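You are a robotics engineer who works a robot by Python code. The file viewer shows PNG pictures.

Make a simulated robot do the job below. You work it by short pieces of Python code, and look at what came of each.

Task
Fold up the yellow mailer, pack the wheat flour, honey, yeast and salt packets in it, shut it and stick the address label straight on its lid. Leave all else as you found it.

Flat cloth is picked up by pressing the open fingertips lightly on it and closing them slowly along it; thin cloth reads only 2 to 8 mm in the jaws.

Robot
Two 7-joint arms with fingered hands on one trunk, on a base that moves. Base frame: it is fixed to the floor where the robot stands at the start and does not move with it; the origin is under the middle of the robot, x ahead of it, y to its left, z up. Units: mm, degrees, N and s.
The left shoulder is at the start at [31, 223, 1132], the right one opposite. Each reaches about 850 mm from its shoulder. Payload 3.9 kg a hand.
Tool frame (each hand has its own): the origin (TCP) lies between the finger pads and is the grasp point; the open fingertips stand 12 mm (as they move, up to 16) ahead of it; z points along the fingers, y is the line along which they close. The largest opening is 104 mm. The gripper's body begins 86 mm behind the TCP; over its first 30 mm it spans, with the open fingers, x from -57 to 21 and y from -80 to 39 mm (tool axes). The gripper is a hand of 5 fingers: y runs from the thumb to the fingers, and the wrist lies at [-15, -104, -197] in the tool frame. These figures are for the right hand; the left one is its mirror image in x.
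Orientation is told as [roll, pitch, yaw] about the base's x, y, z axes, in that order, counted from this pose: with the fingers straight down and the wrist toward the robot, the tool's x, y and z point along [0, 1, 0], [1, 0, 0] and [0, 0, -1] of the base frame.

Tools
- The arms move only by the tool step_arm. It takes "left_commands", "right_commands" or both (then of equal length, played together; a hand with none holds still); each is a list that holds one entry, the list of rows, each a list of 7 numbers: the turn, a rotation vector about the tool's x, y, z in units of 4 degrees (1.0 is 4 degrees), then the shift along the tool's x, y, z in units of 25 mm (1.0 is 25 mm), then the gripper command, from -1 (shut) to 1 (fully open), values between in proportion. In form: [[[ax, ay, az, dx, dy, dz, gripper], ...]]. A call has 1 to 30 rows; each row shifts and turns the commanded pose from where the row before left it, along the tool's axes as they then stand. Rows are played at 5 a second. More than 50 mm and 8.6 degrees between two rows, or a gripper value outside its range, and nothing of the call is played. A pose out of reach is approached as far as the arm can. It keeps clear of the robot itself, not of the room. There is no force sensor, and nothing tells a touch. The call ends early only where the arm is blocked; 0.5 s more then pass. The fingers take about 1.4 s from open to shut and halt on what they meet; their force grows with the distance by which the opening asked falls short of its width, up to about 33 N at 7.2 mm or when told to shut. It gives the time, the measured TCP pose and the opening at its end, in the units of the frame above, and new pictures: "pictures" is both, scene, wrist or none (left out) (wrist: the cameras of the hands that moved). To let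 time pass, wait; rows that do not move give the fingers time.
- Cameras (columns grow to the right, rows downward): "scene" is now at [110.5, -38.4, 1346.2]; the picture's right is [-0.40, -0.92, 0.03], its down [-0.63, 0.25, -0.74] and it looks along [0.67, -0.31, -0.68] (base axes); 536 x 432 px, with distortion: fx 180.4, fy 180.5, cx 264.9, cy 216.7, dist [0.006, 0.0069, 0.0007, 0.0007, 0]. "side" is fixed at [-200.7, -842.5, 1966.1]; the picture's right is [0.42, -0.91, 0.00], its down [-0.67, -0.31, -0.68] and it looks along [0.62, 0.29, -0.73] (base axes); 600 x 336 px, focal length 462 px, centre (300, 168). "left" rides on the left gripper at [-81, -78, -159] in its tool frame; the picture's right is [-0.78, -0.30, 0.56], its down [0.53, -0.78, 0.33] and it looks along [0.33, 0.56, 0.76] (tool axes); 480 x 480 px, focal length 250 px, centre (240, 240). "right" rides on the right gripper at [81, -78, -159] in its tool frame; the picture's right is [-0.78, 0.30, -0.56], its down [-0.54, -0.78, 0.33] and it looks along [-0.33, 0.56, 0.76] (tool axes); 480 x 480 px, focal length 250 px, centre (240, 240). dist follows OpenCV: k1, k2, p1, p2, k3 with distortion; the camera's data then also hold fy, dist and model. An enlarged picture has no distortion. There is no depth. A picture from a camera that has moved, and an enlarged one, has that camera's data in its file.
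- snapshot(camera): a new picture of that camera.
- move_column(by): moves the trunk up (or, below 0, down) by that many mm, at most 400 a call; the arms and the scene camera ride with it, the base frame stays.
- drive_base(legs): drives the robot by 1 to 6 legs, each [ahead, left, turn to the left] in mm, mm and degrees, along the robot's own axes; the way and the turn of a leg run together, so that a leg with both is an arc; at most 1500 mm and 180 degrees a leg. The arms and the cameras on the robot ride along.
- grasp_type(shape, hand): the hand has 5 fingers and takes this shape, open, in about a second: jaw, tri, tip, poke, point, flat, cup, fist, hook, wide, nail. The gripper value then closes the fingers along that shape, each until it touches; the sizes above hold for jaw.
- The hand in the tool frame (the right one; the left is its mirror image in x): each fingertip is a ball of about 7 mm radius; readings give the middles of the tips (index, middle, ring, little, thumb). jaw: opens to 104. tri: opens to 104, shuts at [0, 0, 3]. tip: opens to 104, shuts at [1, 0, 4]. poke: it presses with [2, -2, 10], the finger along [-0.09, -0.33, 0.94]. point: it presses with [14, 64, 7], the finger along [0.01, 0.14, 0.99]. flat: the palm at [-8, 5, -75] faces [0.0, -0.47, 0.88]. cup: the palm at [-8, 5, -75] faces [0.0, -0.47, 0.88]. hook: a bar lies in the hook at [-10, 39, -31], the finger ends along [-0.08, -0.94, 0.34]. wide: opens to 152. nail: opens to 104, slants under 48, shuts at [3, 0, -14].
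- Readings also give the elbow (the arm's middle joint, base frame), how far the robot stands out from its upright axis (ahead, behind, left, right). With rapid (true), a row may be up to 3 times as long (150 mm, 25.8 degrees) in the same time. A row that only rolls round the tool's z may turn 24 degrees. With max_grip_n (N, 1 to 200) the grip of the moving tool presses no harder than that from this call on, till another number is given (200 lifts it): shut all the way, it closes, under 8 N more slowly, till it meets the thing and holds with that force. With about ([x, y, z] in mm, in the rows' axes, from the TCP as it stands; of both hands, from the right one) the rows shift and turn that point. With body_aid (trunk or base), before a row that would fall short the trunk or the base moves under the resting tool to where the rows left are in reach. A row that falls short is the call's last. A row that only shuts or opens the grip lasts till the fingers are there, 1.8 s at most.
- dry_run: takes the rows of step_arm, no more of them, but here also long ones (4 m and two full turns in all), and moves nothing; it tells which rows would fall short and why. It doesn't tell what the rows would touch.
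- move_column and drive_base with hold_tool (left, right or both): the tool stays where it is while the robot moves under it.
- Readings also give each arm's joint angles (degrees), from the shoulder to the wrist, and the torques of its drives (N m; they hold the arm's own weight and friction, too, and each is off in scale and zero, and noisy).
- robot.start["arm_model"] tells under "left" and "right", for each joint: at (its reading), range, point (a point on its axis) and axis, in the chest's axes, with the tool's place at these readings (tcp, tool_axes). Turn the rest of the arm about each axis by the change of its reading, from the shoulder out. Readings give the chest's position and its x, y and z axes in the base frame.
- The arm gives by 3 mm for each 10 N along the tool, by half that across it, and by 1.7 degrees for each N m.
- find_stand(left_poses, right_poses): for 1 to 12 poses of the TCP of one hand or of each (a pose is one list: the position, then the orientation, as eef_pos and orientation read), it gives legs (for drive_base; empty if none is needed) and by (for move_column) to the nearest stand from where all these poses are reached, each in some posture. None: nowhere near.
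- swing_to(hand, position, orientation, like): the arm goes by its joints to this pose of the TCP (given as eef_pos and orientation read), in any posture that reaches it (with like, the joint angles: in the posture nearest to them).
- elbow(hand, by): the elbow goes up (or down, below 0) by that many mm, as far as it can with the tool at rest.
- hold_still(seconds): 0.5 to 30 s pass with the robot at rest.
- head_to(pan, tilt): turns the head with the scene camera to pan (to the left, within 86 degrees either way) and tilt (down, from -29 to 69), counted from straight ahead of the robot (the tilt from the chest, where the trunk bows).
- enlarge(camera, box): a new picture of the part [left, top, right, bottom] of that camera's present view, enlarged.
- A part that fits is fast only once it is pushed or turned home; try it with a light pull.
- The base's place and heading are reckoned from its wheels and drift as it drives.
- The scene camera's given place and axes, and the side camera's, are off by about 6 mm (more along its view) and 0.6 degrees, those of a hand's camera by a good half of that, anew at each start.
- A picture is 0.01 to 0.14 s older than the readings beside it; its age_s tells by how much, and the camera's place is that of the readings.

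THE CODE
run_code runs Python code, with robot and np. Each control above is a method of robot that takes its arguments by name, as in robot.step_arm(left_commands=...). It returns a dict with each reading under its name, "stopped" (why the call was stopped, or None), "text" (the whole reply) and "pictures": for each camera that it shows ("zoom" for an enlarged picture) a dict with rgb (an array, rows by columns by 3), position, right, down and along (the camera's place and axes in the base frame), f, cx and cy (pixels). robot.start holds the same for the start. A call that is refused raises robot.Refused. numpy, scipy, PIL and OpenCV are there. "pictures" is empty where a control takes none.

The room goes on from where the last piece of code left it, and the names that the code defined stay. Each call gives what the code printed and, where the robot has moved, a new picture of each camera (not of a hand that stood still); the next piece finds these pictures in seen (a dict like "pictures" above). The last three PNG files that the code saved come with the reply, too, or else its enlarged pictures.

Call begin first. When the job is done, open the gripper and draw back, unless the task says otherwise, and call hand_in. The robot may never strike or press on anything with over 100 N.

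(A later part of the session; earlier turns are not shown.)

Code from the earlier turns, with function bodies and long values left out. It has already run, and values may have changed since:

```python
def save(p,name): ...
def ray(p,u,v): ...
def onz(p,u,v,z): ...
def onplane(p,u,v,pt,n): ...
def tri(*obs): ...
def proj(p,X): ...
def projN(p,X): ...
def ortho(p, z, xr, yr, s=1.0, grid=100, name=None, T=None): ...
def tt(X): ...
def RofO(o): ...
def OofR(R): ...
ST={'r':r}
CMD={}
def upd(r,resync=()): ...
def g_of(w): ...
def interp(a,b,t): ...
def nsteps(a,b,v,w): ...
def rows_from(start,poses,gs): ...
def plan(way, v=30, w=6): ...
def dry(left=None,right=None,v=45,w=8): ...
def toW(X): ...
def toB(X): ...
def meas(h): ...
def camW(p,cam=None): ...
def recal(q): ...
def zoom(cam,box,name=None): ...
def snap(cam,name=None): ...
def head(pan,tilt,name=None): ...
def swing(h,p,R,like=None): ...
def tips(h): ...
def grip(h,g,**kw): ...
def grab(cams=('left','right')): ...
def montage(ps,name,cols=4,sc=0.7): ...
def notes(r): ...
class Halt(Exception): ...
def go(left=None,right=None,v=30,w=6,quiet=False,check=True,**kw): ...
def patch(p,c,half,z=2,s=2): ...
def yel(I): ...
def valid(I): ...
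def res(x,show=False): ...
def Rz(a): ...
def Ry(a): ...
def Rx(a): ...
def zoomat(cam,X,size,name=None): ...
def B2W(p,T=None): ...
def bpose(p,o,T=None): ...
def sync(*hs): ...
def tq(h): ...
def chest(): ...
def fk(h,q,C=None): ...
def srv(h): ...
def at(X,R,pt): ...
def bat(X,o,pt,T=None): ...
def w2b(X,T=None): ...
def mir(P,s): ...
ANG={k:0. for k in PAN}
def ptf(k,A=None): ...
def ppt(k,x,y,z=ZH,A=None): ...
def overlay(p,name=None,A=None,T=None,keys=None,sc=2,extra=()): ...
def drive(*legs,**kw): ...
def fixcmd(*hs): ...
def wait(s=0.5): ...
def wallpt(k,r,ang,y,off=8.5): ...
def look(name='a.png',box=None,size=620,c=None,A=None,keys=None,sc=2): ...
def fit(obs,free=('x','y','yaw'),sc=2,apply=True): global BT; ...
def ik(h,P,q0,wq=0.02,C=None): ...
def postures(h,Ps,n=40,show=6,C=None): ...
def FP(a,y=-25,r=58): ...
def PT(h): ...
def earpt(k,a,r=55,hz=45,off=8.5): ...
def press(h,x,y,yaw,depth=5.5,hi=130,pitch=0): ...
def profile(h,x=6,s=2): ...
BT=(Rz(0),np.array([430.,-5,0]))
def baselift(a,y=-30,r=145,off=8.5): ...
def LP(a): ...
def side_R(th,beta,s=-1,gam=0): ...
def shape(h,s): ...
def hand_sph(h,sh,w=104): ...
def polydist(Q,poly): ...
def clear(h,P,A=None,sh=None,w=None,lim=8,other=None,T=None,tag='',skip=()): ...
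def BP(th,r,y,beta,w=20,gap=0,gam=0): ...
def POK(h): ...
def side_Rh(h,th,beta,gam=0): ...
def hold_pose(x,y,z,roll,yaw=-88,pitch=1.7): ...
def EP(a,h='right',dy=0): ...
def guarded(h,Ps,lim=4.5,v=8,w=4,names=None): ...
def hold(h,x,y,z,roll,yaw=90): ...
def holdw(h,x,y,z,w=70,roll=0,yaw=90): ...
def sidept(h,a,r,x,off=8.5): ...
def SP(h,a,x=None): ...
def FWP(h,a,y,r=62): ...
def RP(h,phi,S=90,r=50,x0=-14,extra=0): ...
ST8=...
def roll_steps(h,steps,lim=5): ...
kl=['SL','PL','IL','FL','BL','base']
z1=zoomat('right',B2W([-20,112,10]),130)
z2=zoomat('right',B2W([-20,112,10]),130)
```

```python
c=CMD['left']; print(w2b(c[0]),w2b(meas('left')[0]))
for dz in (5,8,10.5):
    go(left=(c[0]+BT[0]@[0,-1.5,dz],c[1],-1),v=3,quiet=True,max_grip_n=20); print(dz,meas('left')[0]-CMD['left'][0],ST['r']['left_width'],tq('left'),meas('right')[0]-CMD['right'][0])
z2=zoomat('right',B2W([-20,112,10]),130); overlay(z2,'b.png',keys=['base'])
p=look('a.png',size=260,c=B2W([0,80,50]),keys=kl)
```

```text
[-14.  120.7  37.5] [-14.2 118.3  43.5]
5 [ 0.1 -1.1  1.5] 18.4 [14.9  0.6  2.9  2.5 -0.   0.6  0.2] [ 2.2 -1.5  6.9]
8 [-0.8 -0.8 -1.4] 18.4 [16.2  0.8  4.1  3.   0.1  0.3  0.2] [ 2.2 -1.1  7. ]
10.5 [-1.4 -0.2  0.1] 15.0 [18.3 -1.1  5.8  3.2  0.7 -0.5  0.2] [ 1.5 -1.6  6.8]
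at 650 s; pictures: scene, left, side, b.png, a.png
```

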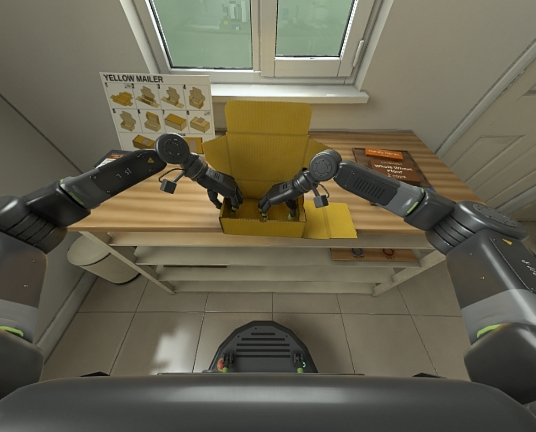

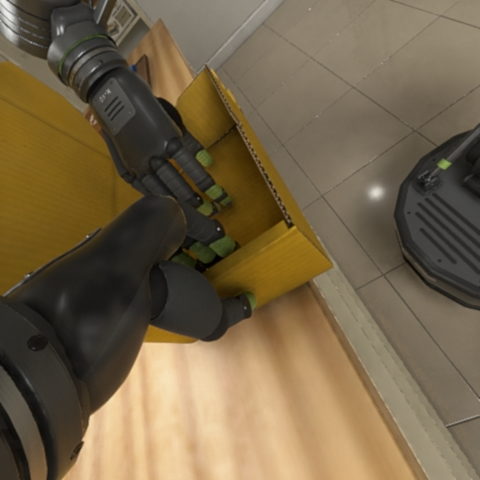

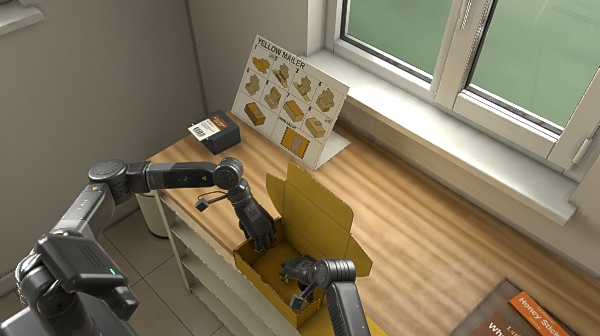

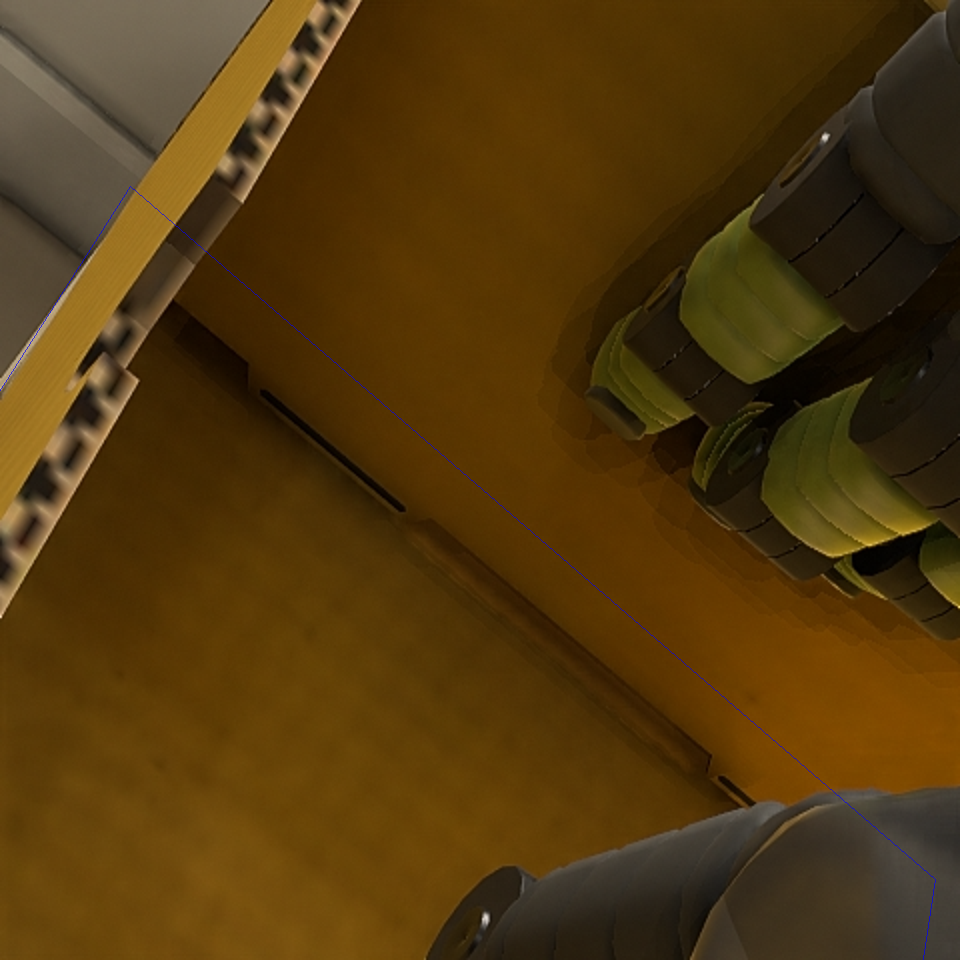

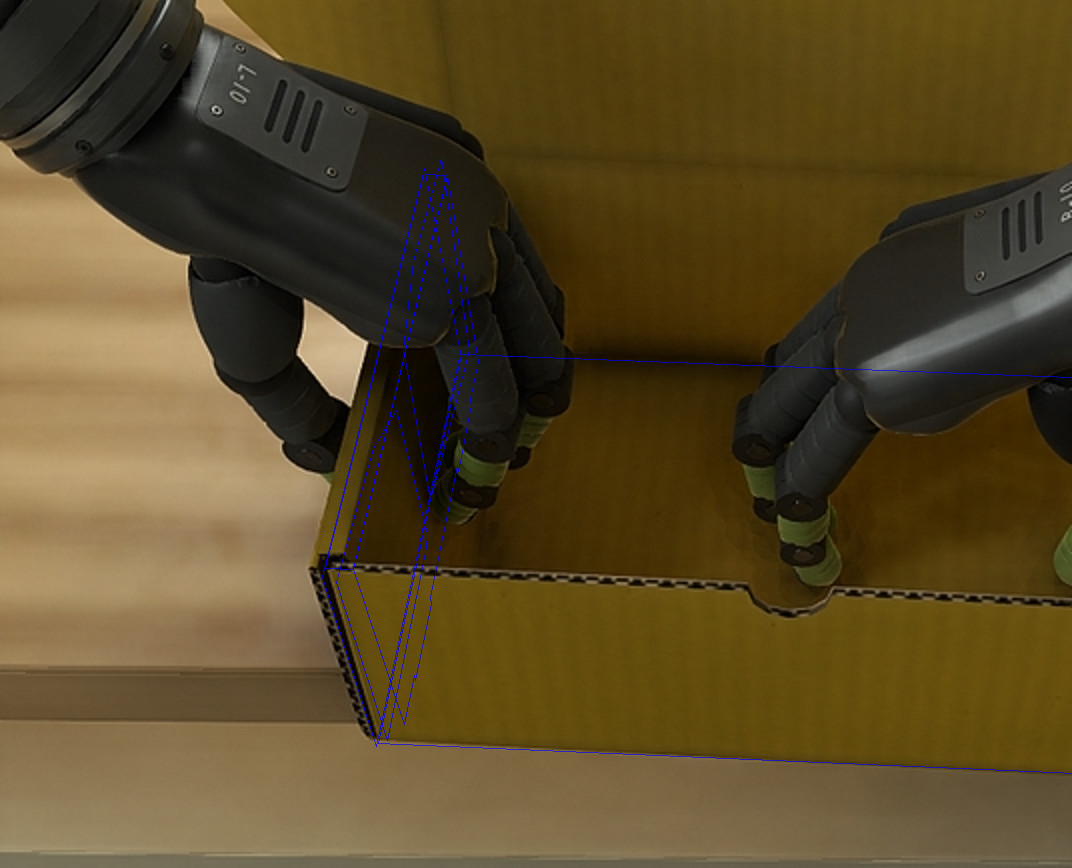

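```python
c=CMD['left']
grip('left',-1,max_grip_n=200); wait(0.5); print(ST['r']['left_width'])
for dz in (1,2):
    if ST['r']['left_width']<11: break
    go(left=(c[0]+BT[0]@[0,0,dz],c[1],-1),v=3,quiet=True); print(dz,meas('left')[0]-CMD['left'][0],ST['r']['left_width'],tq('left'),meas('right')[0]-CMD['right'][0])
print(w2b(tips('left')))
z2=zoomat('right',B2W([-20,112,10]),130); overlay(z2,'b.png',keys=['base'])
p=look('a.png',size=260,c=B2W([0,80,50]),keys=kl)
```

```text
left w 11.3 [[-3.4, 9.8, 1.7], [10.6, 11.7, 1.3], [27.1, 12.0, -1.3], [41.4, 11.9, -12.1], [0.3, -7.9, 0.7]] 
10.4
[[-17.5 108.7  45.7]
 [ -4.2 109.2  46.6]
 [ 12.1 108.1  49.5]
 [ 27.5 107.8  61.1]
 [-15.2 127.   47.7]]
at 651 s; pictures: scene, left, side, b.png, a.png
```

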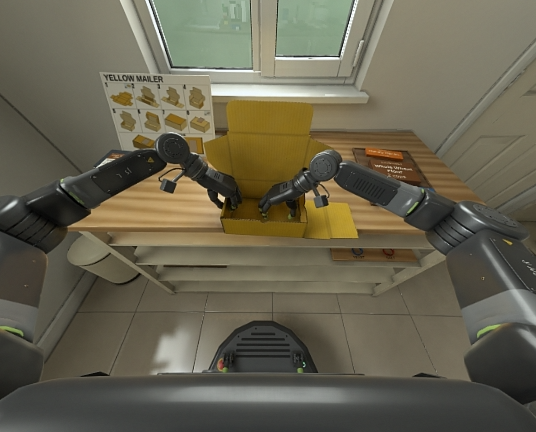

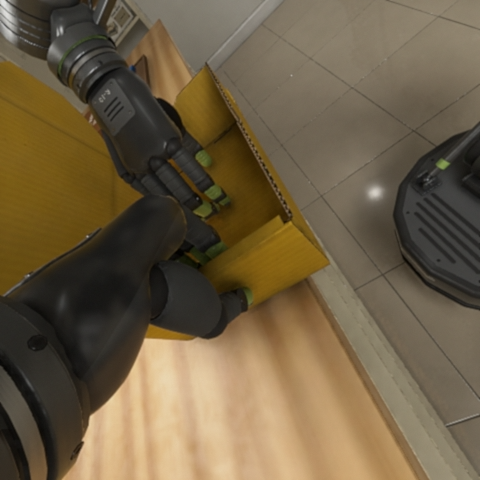

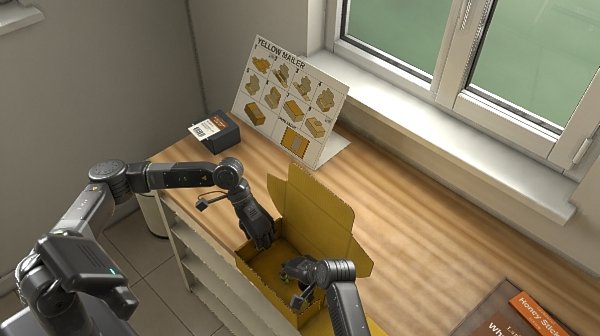

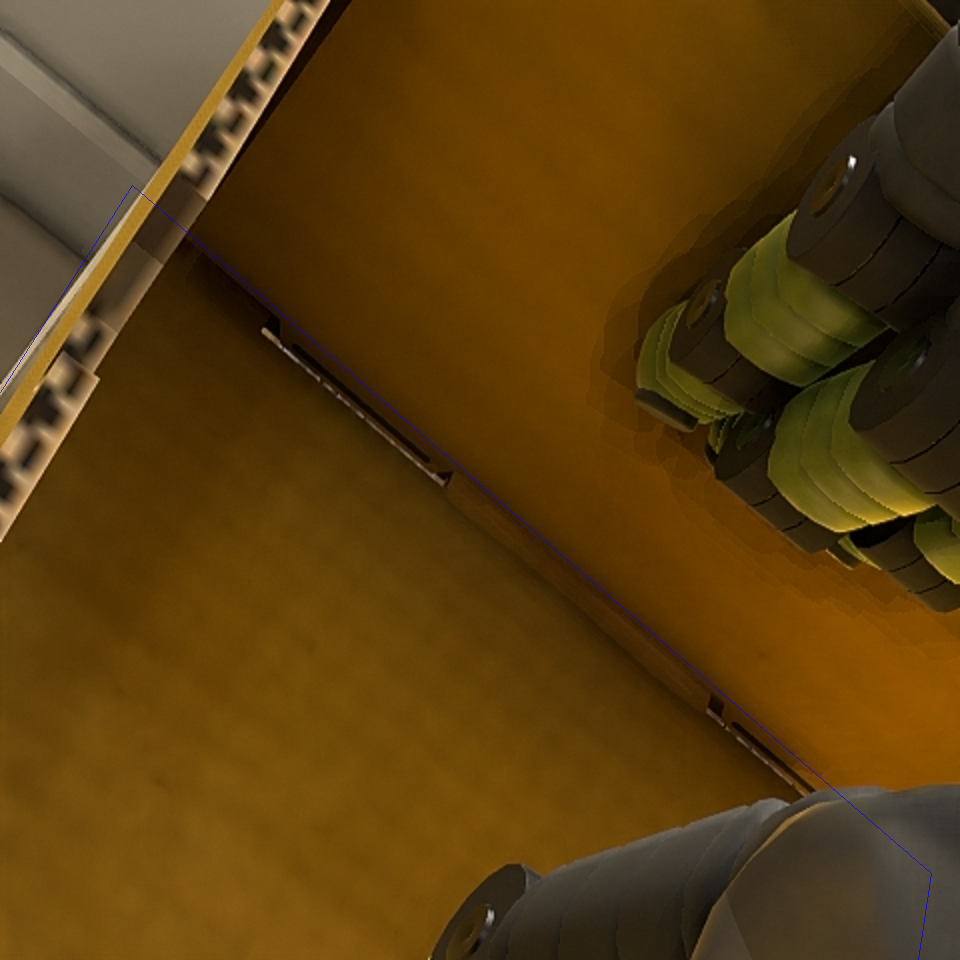

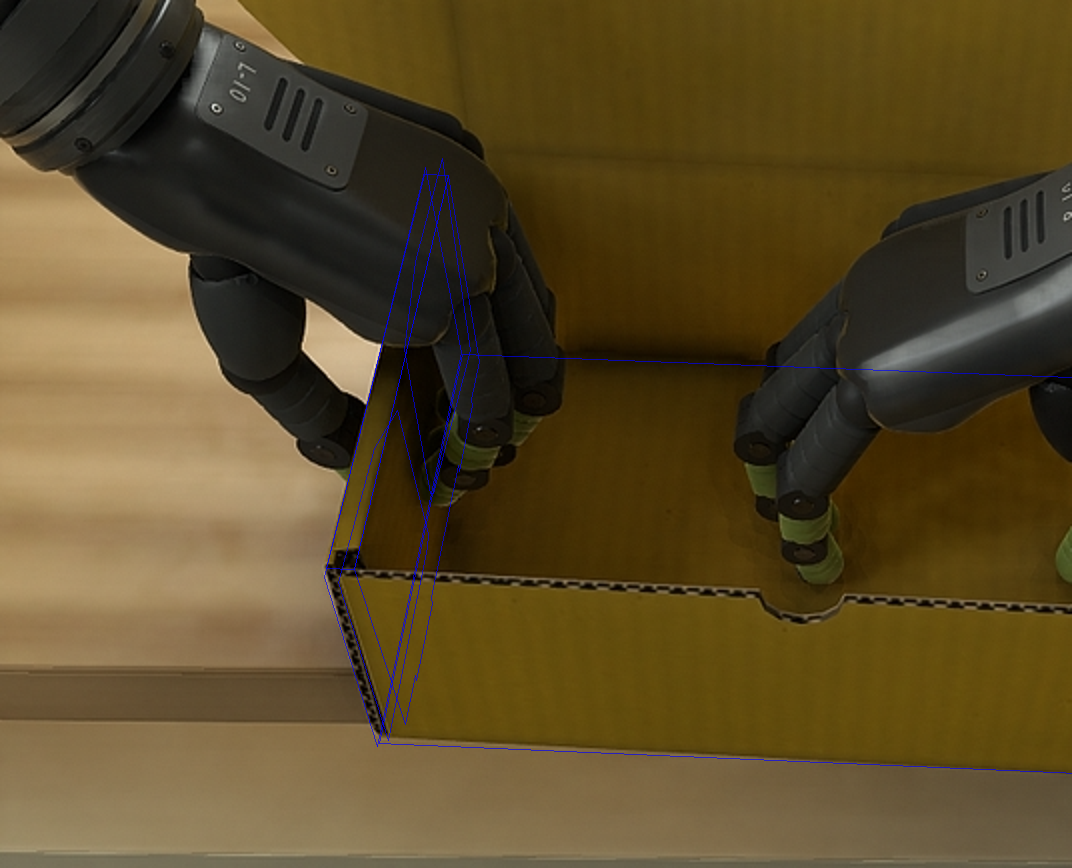

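```python
c=CMD['left']
grip('left',-1,max_grip_n=12)
ims=[]
for dz in (-3,-6,-9):
    go(left=(c[0]+BT[0]@[0,0,dz],c[1],-1),v=3,quiet=True); print(dz,meas('left')[0]-CMD['left'][0],ST['r']['left_width'],tq('left'),meas('right')[0]-CMD['right'][0])
    ims.append(zoomat('right',B2W([-30,114,6]),80))
montage(ims,'b.png',sc=1.3)
p=look('a.png',size=200,c=B2W([-30,100,60]),keys=['base'])
```

```text
left w 10.2 [[-6.0, 10.2, 3.4], [11.4, 9.9, 1.8], [27.6, 11.4, -0.2], [43.1, 11.2, -12.8], [-0.2, -9.0, 2.1]] 
-3 [-0.9  0.1  1.7] 8.4 [15.2 -0.3  4.   3.   0.3 -0.3  0.1] [ 0.5 -0.3  6.9]
-6 [-0.3  1.5  3.5] 8.4 [13.2 -0.5  2.8  2.4  0.  -0.   0.1] [ 0.4 -0.4  6.9]
-9 [0.1 0.4 6.1] 8.5 [11.8 -0.9  1.8  1.8 -0.3  0.1  0.1] [ 0.4 -0.4  6.9]
at 654 s; pictures: scene, left, side, b.png, a.png
```

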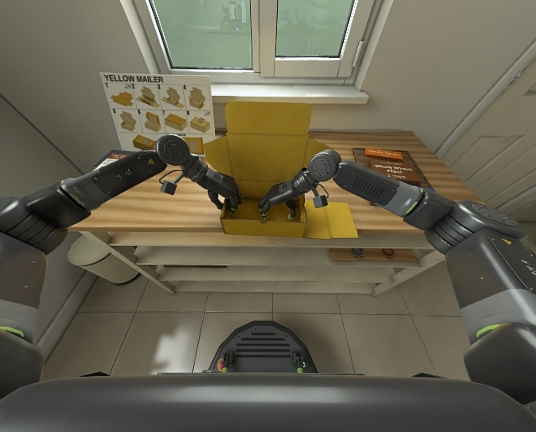

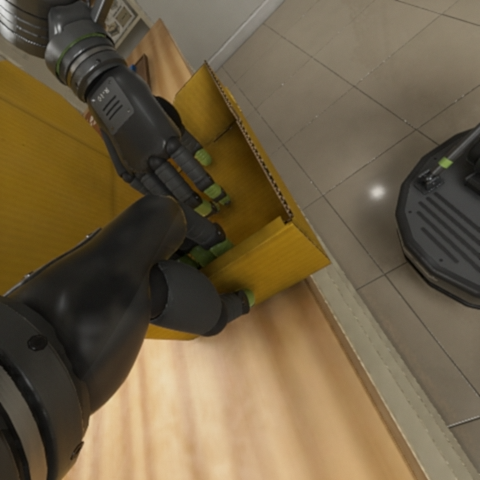

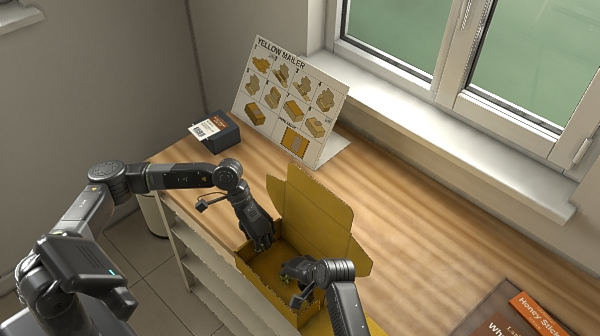

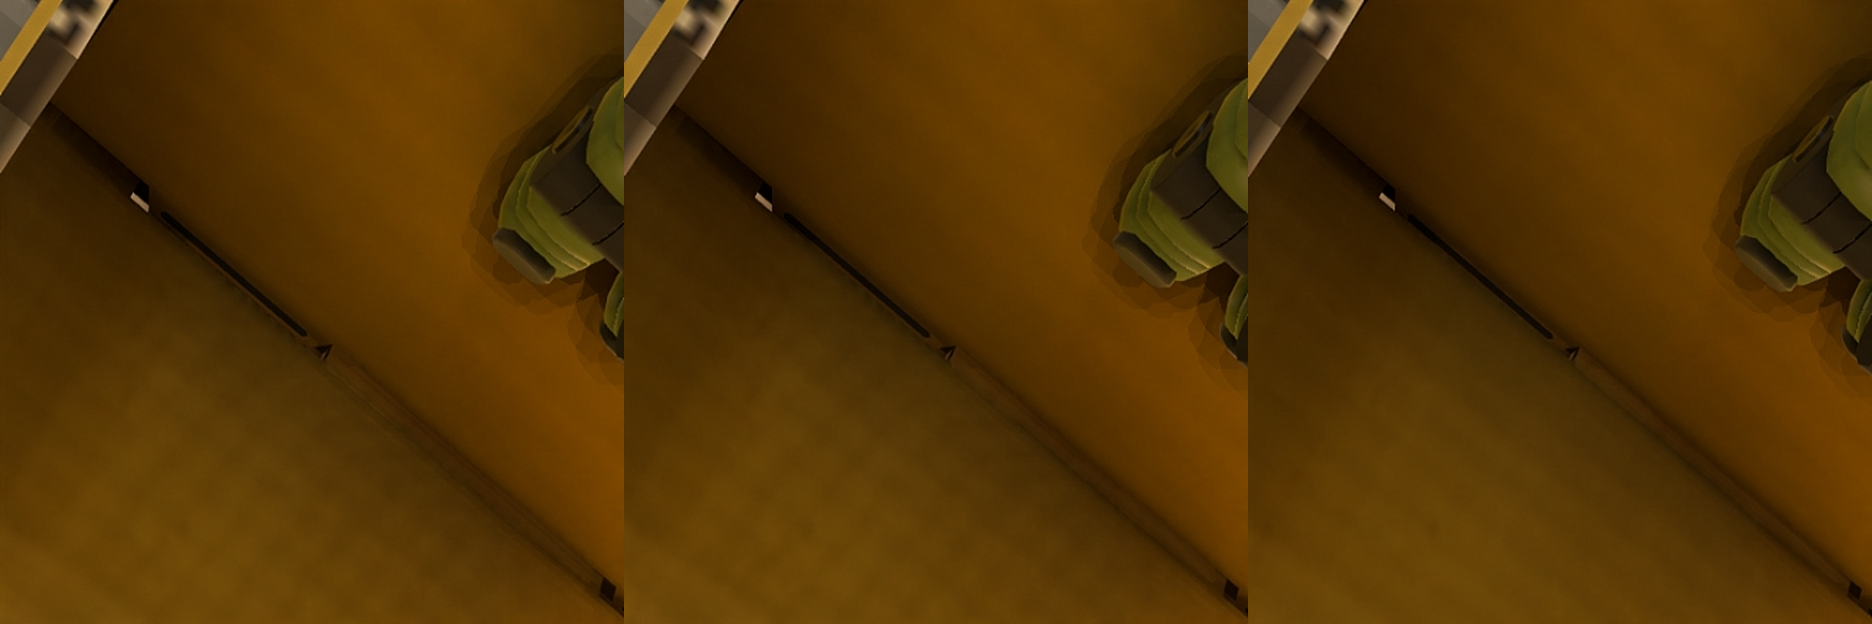

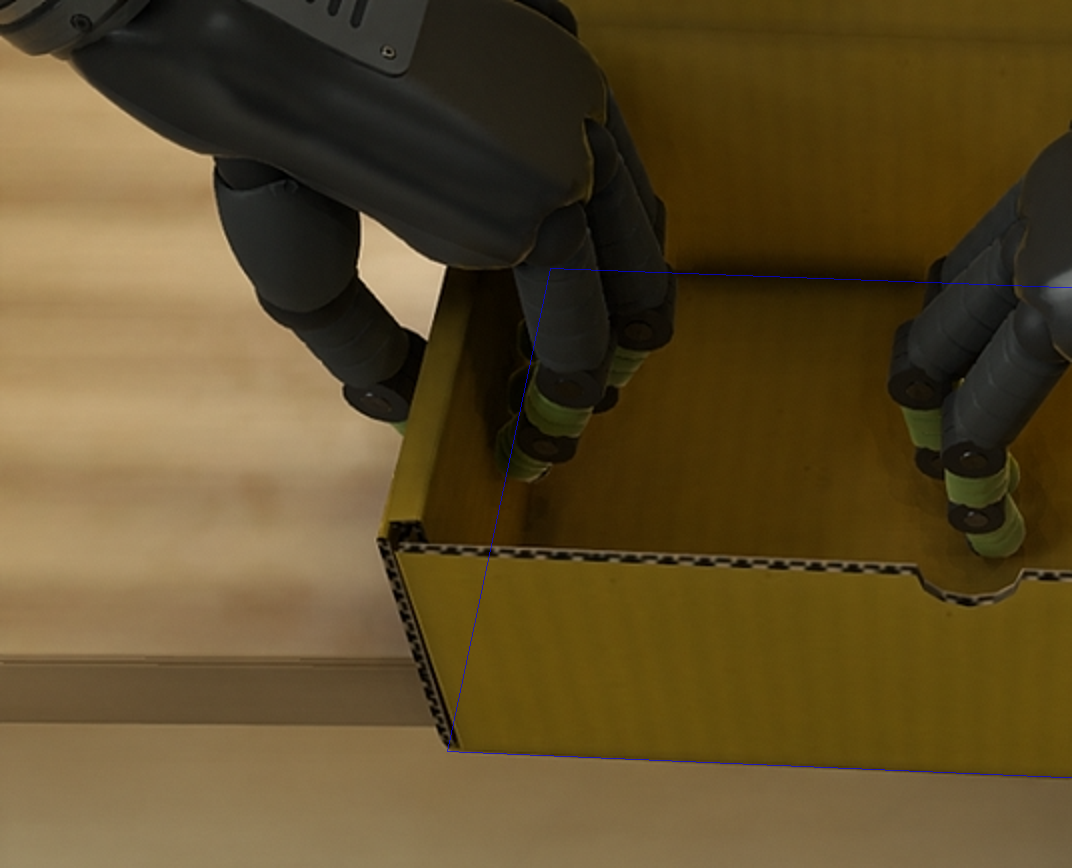

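```python
c=CMD['left']
go(left=(c[0]+BT[0]@[0,0,3],c[1],-1),v=3,quiet=True)
ims=[]
for w in (14,24,44):
    grip('left',g_of(w)); wait(0.5)
    ims.append(zoomat('right',B2W([-30,114,6]),80))
montage(ims,'b.png',sc=1.3)
c=CMD['left']; go(left=(c[0]+[0,0,80],c[1]),v=15)
p=look('a.png',size=250,c=B2W([-20,70,60]),keys=['base','SL','IL'])
zoomat('right',B2W([0,114,30]),200,'c.png')
```

```text
left w 11.0 [[-6.2, 13.2, 4.1], [12.1, 12.9, 3.6], [27.1, 12.8, -0.5], [41.6, 13.2, -12.4], [-0.3, -11.5, 3.8]] 
left w 24.1 [[-5.8, 18.6, 3.6], [11.2, 18.7, 3.0], [27.0, 19.4, 0.5], [42.5, 21.3, -12.1], [-0.7, -20.0, 2.7]] 
left w 44.1 [[-5.6, 29.1, 3.6], [10.7, 30.1, 2.2], [27.4, 29.7, 0.1], [42.6, 30.9, -12.2], [-0.4, -30.4, 3.6]] 
left at [415.7 122.4 121.6] [  0.1  -0.3 -92.4] err [-1.2  1.3 -0.4] ang 0.3 w 44.0
at 660 s; pictures: scene, left, side, b.png, a.png, c.png
```

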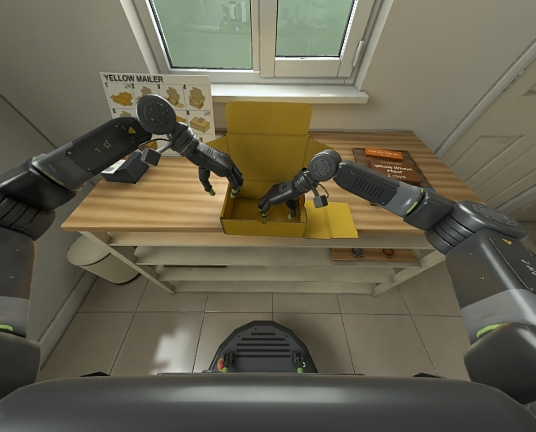

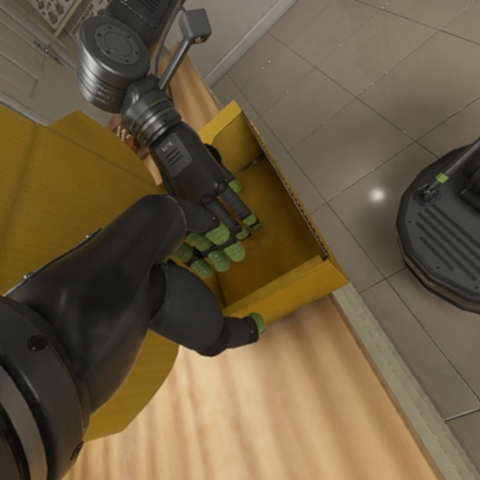

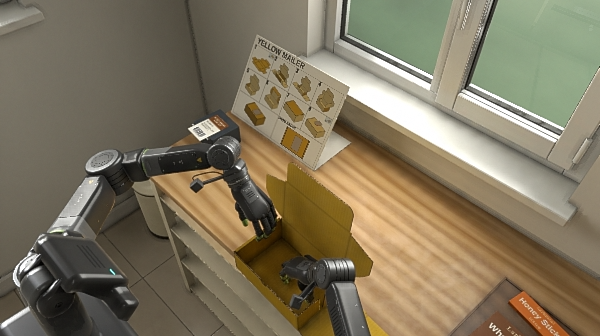

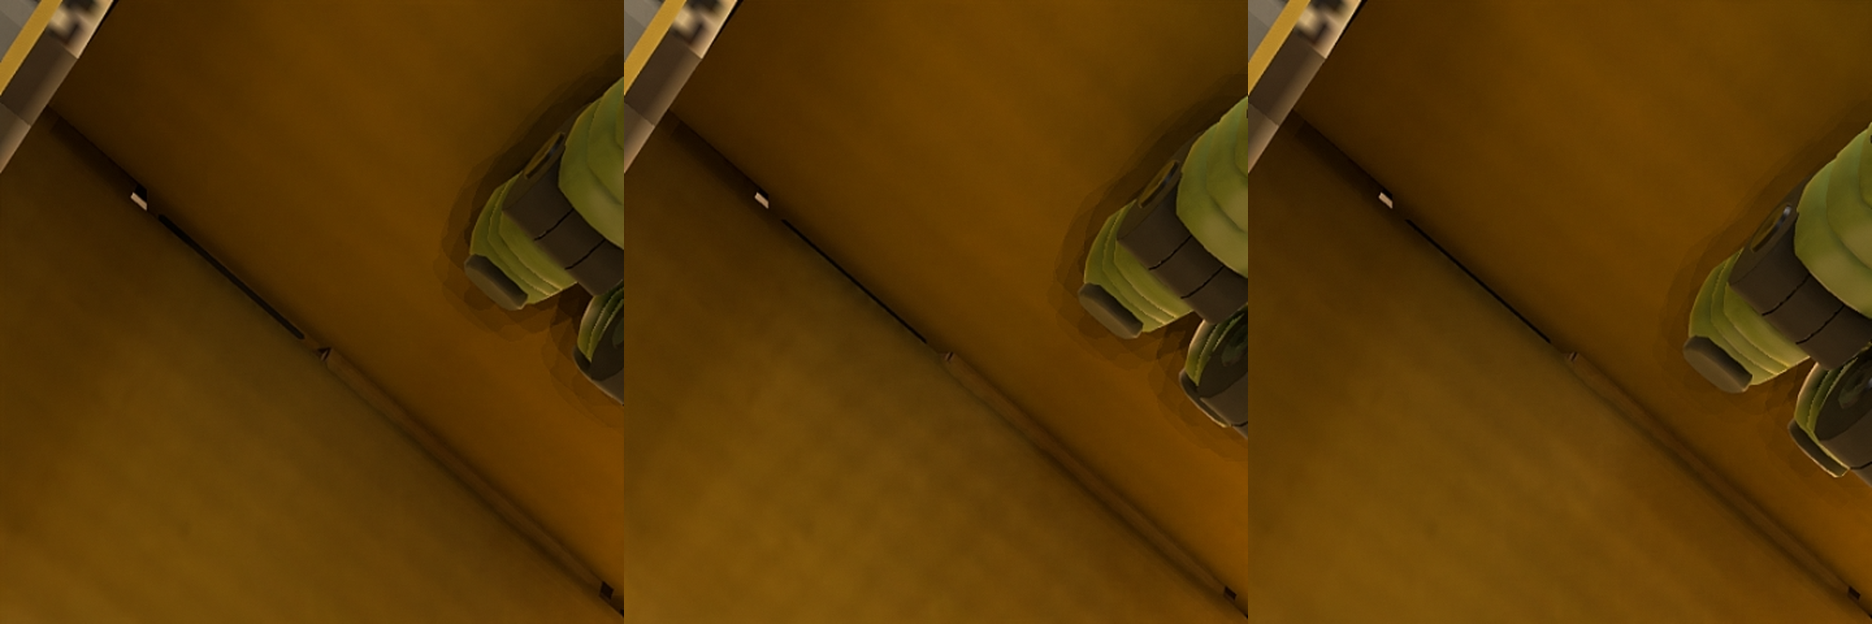

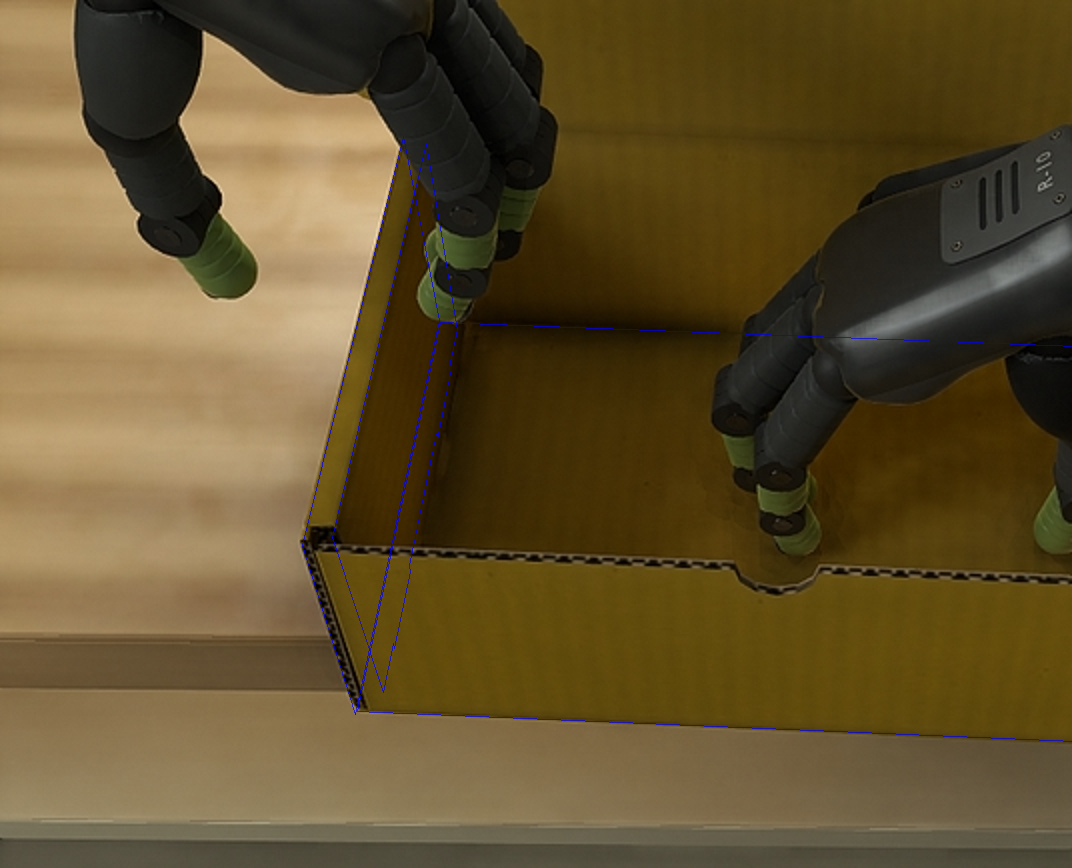

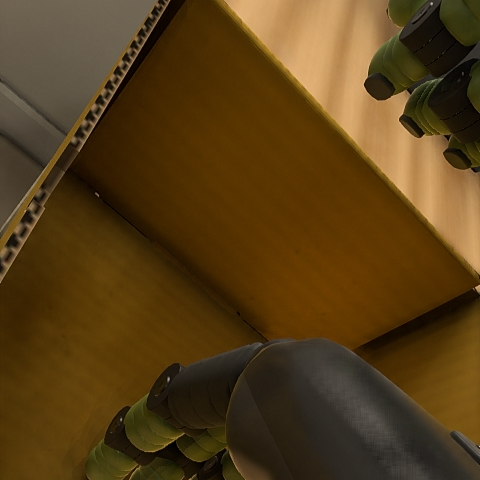

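```python
ANG.update(SL=90,PL=90,IL=90,F=87)
go(left=holdw('left',-14,170,140),right=holdw('right',-12,-44,140),v=20,max_grip_n=200)
go(right=bat([-110,-300,170],[0,-25,50],PT('right')))
go(left=[holdw('left',-12,40,140),holdw('left',-12,40,20)],v=20); fixcmd('left'); t=tq('left')
go(left=holdw('left',-12,40,5),v=4); print(tq('left')-t)
shape('right','point')
p=look('a.png',size=600,c=B2W([0,-60,60]))
def SP(h,a,x=None):
    s=1 if h=='left' else -1
    return bat(sidept(h,a,70,(-60+min(max(a,0),15)*0.3) if x is None else x),[0,-58,-s*(12+max(a,0)*0.2)],PT(h))
W0=bat([-125,-290,150],[0,-40,45],PT('right'))
W1=[bat([-125,-280,60],[0,-45,40],PT('right')),SP('right',-9,-105),SP('right',-9,-62)]
for P in W1: clear('right',P)
for a in (0,20,50,88): clear('right',SP('right',a),{'SR':a},tag=a,other=CMD['left'])
print(ST['r']['right_joint angles'])
d=dry(right=[W0]+W1+[SP('right',a) for a in range(0,91,10)])
Qs=postures('right',[W0]+W1+[SP('right',a) for a in range(0,90,22)],n=40,show=8)
```

```text
left at [420.6 171.8 141.9] [ -0.2  -0.4 -92.5] err [-1.5  0.2 -0.6] ang 0.5 w 69.6
right at [414.2 -44.1 142.6] [-0.2  0.4 87.5] err [-0.9 -1.8  0.1] ang 0.5 w 69.0
right at [ 273.6 -344.3  145.4] [  0.1 -25.   47.5] err [-1.3  1.4  1.1] ang 0.1 w 69.0
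left at [418.   41.2  22.9] [ -0.1  -0.2 -92.4] err [-0.5 -0.4  0.4] ang 0.2 w 69.7
left at [418.   41.8  14.7] [  0.2  -0.2 -92.4] err [-0.6  0.2  7.2] ang 0.3 w 69.8
[-4.4  0.2 -3.1 -1.7 -0.8  0.4 -0.2]
right point [[14.3, 63.8, 0.1], [-10.1, -7.2, -57.1], [-24.8, -10.8, -63.2], [-36.7, -9.0, -66.6], [18.1, 30.6, -26.9]]
 {}
 {}
 {}
0 {'idx/SR': -1.8, 'idxtip/SR': 0.8, 'idx/PR': 1.4, 'idxtip/PR': 7.0, 'idx/IR': 7.5}
20 {'idx/SR': -0.2, 'idxtip/SR': 0.8, 'idx/PR': 1.7, 'idx/IR': 4.6, 'idxtip/PR': 7.2}
50 {'idxtip/SR': 0.7, 'idx/SR': 4.4, 'idx/PR': 6.0, 'idxtip/PR': 7.4}
88 {'idxtip/SR': 0.3, 'idxtip/FR': 6.2, 'idxtip/PR': 7.5}
[76.3, 113.5, -78.7, 124.9, 147.6, -39.0, -66.3]
right hand would fall short: row 3, 4, 5, 6, 7, 8, 9, 10, 11, 12, 13, 14 (row 3: joint 3, 5 at its end (1 is at the shoulder); short by 139.0 mm and 31.0 degrees; another posture of the arm reaches the last pose; with body_aid the robot looks for a place from which the rows are in reach)
right fingertips at the last pose, as now bent (base frame): [[262.0, -668.0, 922.0], [181.0, -704.0, 893.0], [176.0, -720.0, 894.0], [175.0, -732.0, 897.0], [222.0, -670.0, 909.0]]
mg 16 [ 18. 122. -63. 128.  54.  46.  21.] [ 32.  70. -82. 128.  99.  49. -52.] elbow [ -55. -506.  440.]
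mg 16 [  3. 126. -57. 128.  62.  55.  14.] [ 15.  68. -62. 128.  97.  42. -53.] elbow [ -14. -492.  466.]
mg 16 [  4. 126. -57. 128.  61.  54.  15.] [ 17.  68. -64. 128.  98.  43. -53.] elbow [ -18. -493.  464.]
mg 16 [ 14. 123. -61. 128.  56.  48.  19.] [ 28.  70. -77. 128.  99.  48. -52.] elbow [ -46. -503.  447.]
mg 14 [-10. 133. -52. 128.  69.  65.   9.] [ -1.  63. -42. 128.  95.  33. -55.] elbow [  36. -470.  485.]
mg 14 [-51.  50.  54. 128. 130. -43. -64.] [-22.  32.  -7. 128. 110.  -3. -85.] elbow [-181. -481.  162.]
mg 11 [-55.  52.  55. 128. -46.  41. 113.] [-22.  33.  -7. 128. -63.   2.  89.] elbow [-182. -487.  177.]
mg 11 [-55.  52.  55. 128. -46.  41. 113.] [-22.  33.  -7. 128. -63.   2.  89.] elbow [-182. -487.  177.]
at 672 s; pictures: scene, right, left, side, a.png
```

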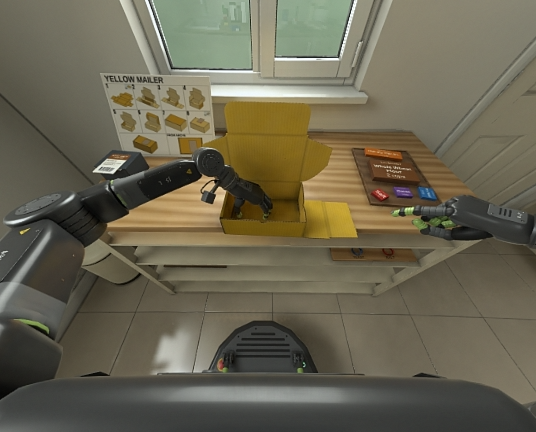

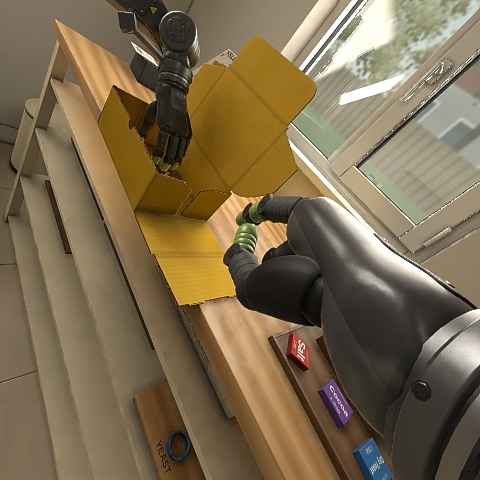

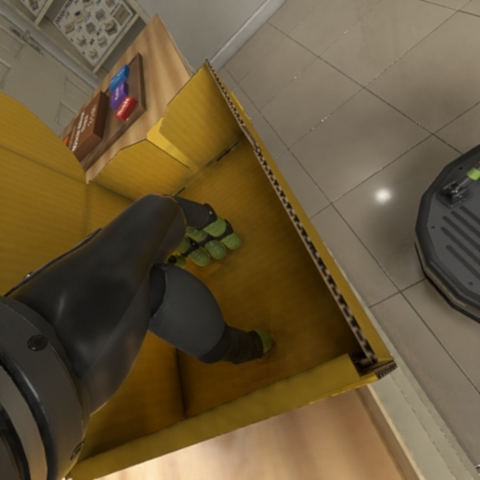

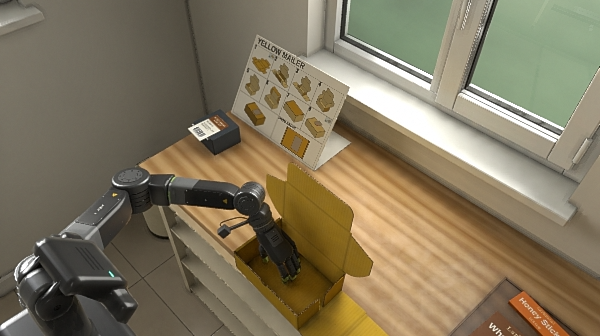

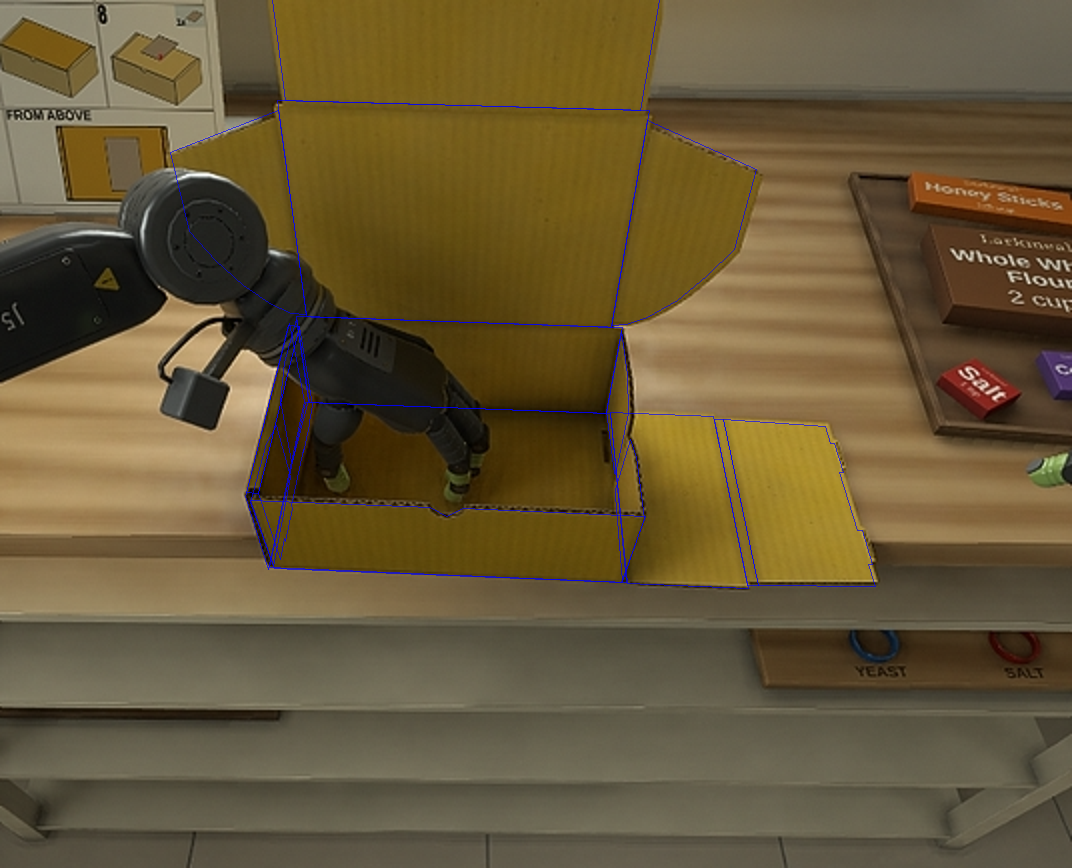

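```python
Pw=(W0[0]+[0,0,20],W0[1]); q,e=ik('right',Pw,Qs[0][0]); swing('right',*Pw,like=q); fixcmd('right')
d=dry(right=W1+[SP('right',a) for a in range(0,91,10)]); assert d['text'].startswith('every')
go(right=W1[:2],v=25); fixcmd('right'); print(w2b(tips('right'))[0])
go(right=W1[2],v=8); print(w2b(tips('right'))[0],tq('right'))
As=[0,8,16,24,32,40,50,60,70,80,86,90]
ok=guarded('right',[SP('right',a) for a in As],names=As); print('left',meas('left')[0]-CMD['left'][0])
ANG['SR']=90; p=look('b.png',size=480,c=B2W([0,-60,80]))
if ok:
    wait(2); go(right=[SP('right',a) for a in (80,70,56)]+[SP('right',56,-115)],v=10)
    ANG['SR']=63; p=look('a.png',size=480,c=B2W([0,-60,80]))
```

```text
right swung [ 260.9 -327.7  131. ] [  0.  -40.2  42.5] None [20.6, 125.1, -63.1, 129.9, 52.7, 46.3, 25.1]
every row is in reach
right fingertips at the last pose, as now bent (base frame): [[262.0, -668.0, 922.0], [181.0, -704.0, 893.0], [176.0, -720.0, 893.0], [175.0, -732.0, 896.0], [222.0, -670.0, 909.0]]
right at [ 281.7 -204.3  -70.8] [  0.2 -58.1   9.2] err [ 0.2  0.6 -0.1] ang 0.3 w 0.1
[-105.3 -190.7  -16.7]
right at [ 324.  -205.2  -71.1] [  0.2 -58.1   9.2] err [-0.5  1.5 -0.4] ang 0.3 w 0.1
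[ -62.9 -189.8  -17. ] [ 4.3  7.1  3.2  4.8 -1.   0.8  0. ]
0 [0.5 0.7 0.4] [ 5.7  7.2  4.2  4.6 -1.1  0.9  0.1]
8 [-0.9 -1.2 -1.1] [ 5.9  8.   4.5  4.7 -1.1  1.1  0.2]
16 [ 0.2  0.5 -0.3] [ 6.2  8.4  4.6  5.3 -1.1  0.9  0.1]
24 [-0.2 -1.  -0.8] [ 6.4  8.6  4.9  4.7 -1.2  1.   0.2]
32 [ 1.2 -0.6 -1.1] [ 6.   7.5  4.6  4.9 -1.2  1.   0.1]
40 [ 0.1 -1.6 -1.2] [ 6.   8.2  4.5  4.8 -1.1  0.9  0.1]
50 [ 0.5 -0.6  0.4] [ 5.7  8.2  4.6  5.3 -1.1  0.8  0.1]
60 [0.2 0.6 0.5] [ 5.8  7.4  4.7  5.3 -1.   0.8  0.1]
70 [0.5 1.6 0. ] [ 6.5  7.8  4.5  4.9 -1.1  0.5  0.1]
80 [ 0.7 -0.4  0.4] [ 6.3  7.4  4.9  4.8 -0.9  0.5  0. ]
86 [-0.4  0.   0.2] [ 6.6  6.7  4.4  4.7 -0.9  0.5  0.1]
90 [1.3 0.3 0.9] [ 5.8  6.2  4.5  4.9 -1.1  0.5  0.1]
left [-0.1 -1.2  7.6]
right at [ 276.1 -188.3    3.2] [  0.1 -58.1  20.9] err [-0.7  0.3  1.3] ang 0.2 w 0.3
at 696 s; pictures: scene, right, left, side, b.png, a.png
```

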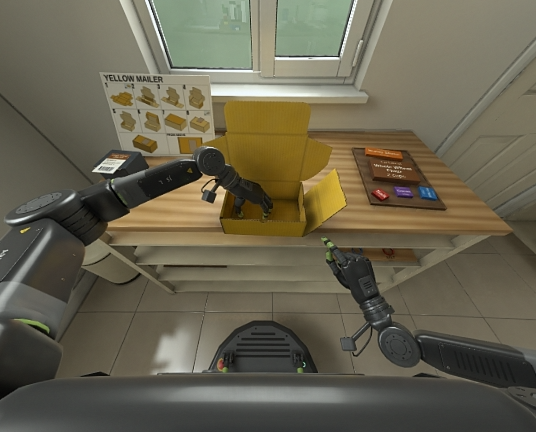

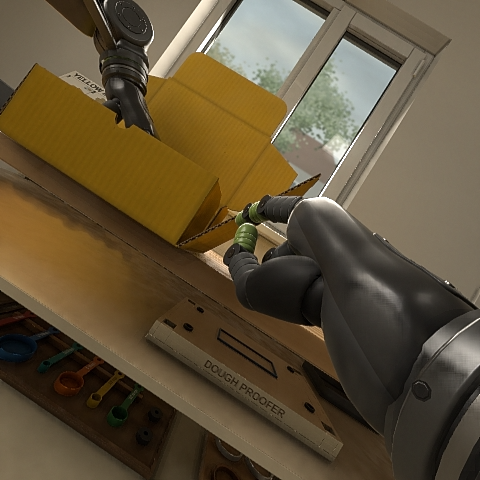

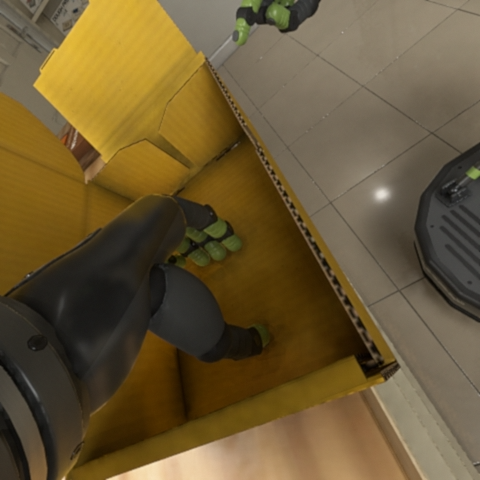

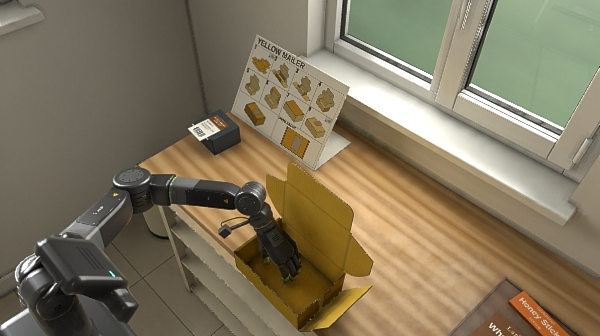

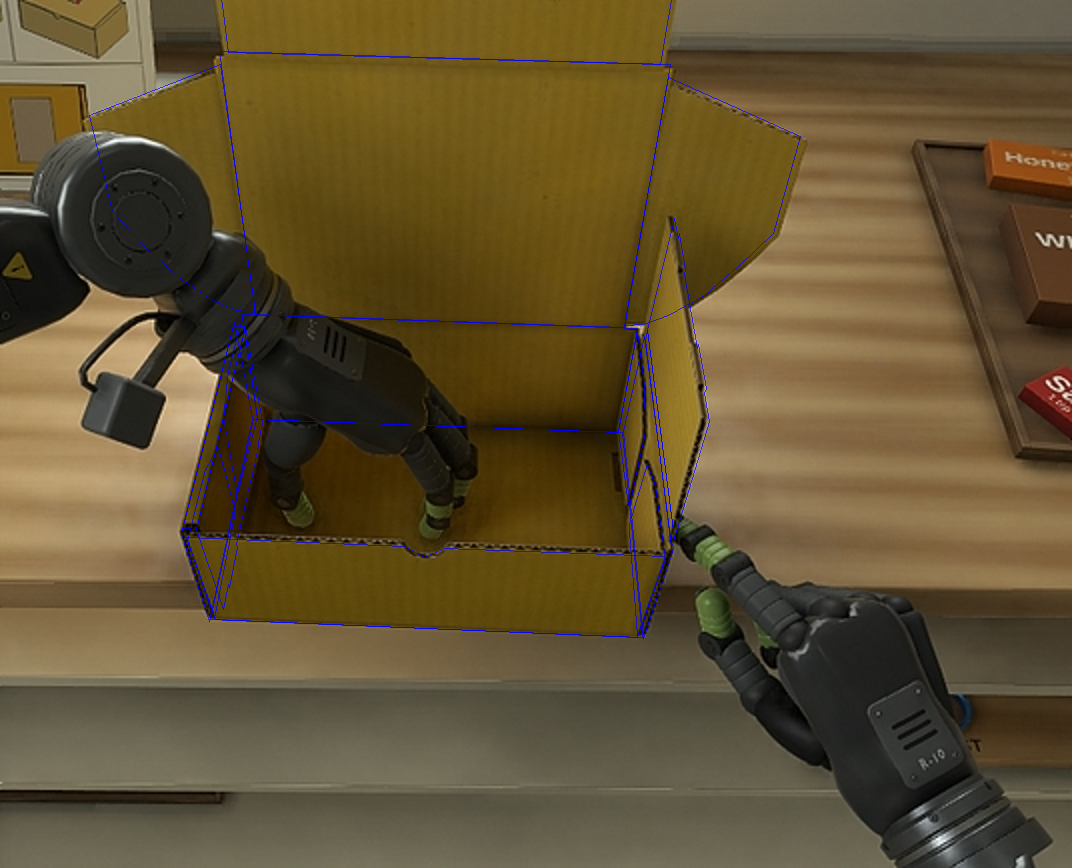

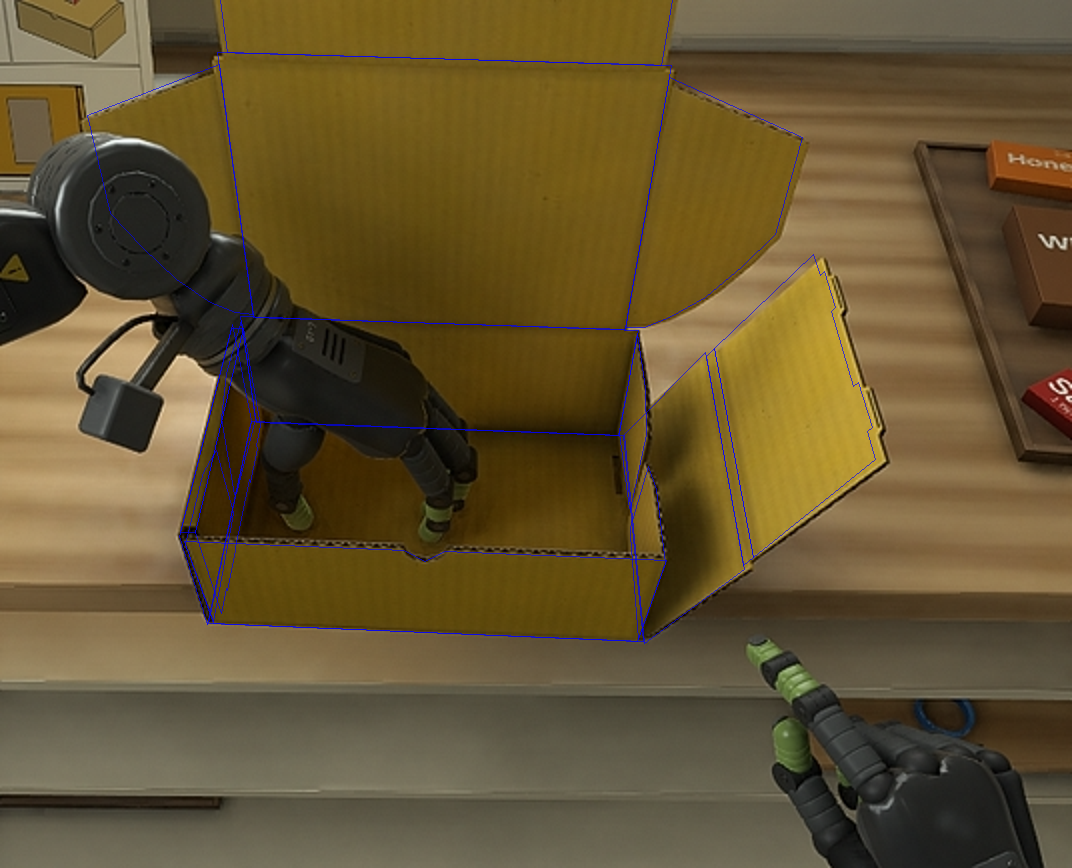

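```python
print(ST8)
print(ANG)
print(meas('left')); print(meas('right'))
look('a.png')
```

```text
[(0, 55), (8, 70), (15, 85), (20, 90), (40, 90), (60, 90), (75, 90), (90, 90), (105, 90), (120, 90), (135, 90), (150, 90), (165, 90), (180, 90)]
{'base': 0.0, 'F': 87, 'B': 83.5, 'lid': 0, 'tuck': 0.0, 'FL': 90, 'BL': 90, 'SL': 90, 'PL': 90, 'IL': 90, 'DL': 0.0, 'FR': 90, 'BR': 90, 'SR': 63, 'PR': 0.0, 'IR': 0.0, 'DR': 0.0}
(array([418.4,  40.5,  15.1]), array([[ 1., -0.,  0.],
       [-0., -1., -0.],
       [ 0.,  0., -1.]]))
(array([ 276.1, -188.3,    3.2]), array([[-0.4,  0.5,  0.8],
       [ 0.9,  0.2,  0.3],
       [ 0. ,  0.8, -0.5]]))
at 696 s; pictures: a.png
```

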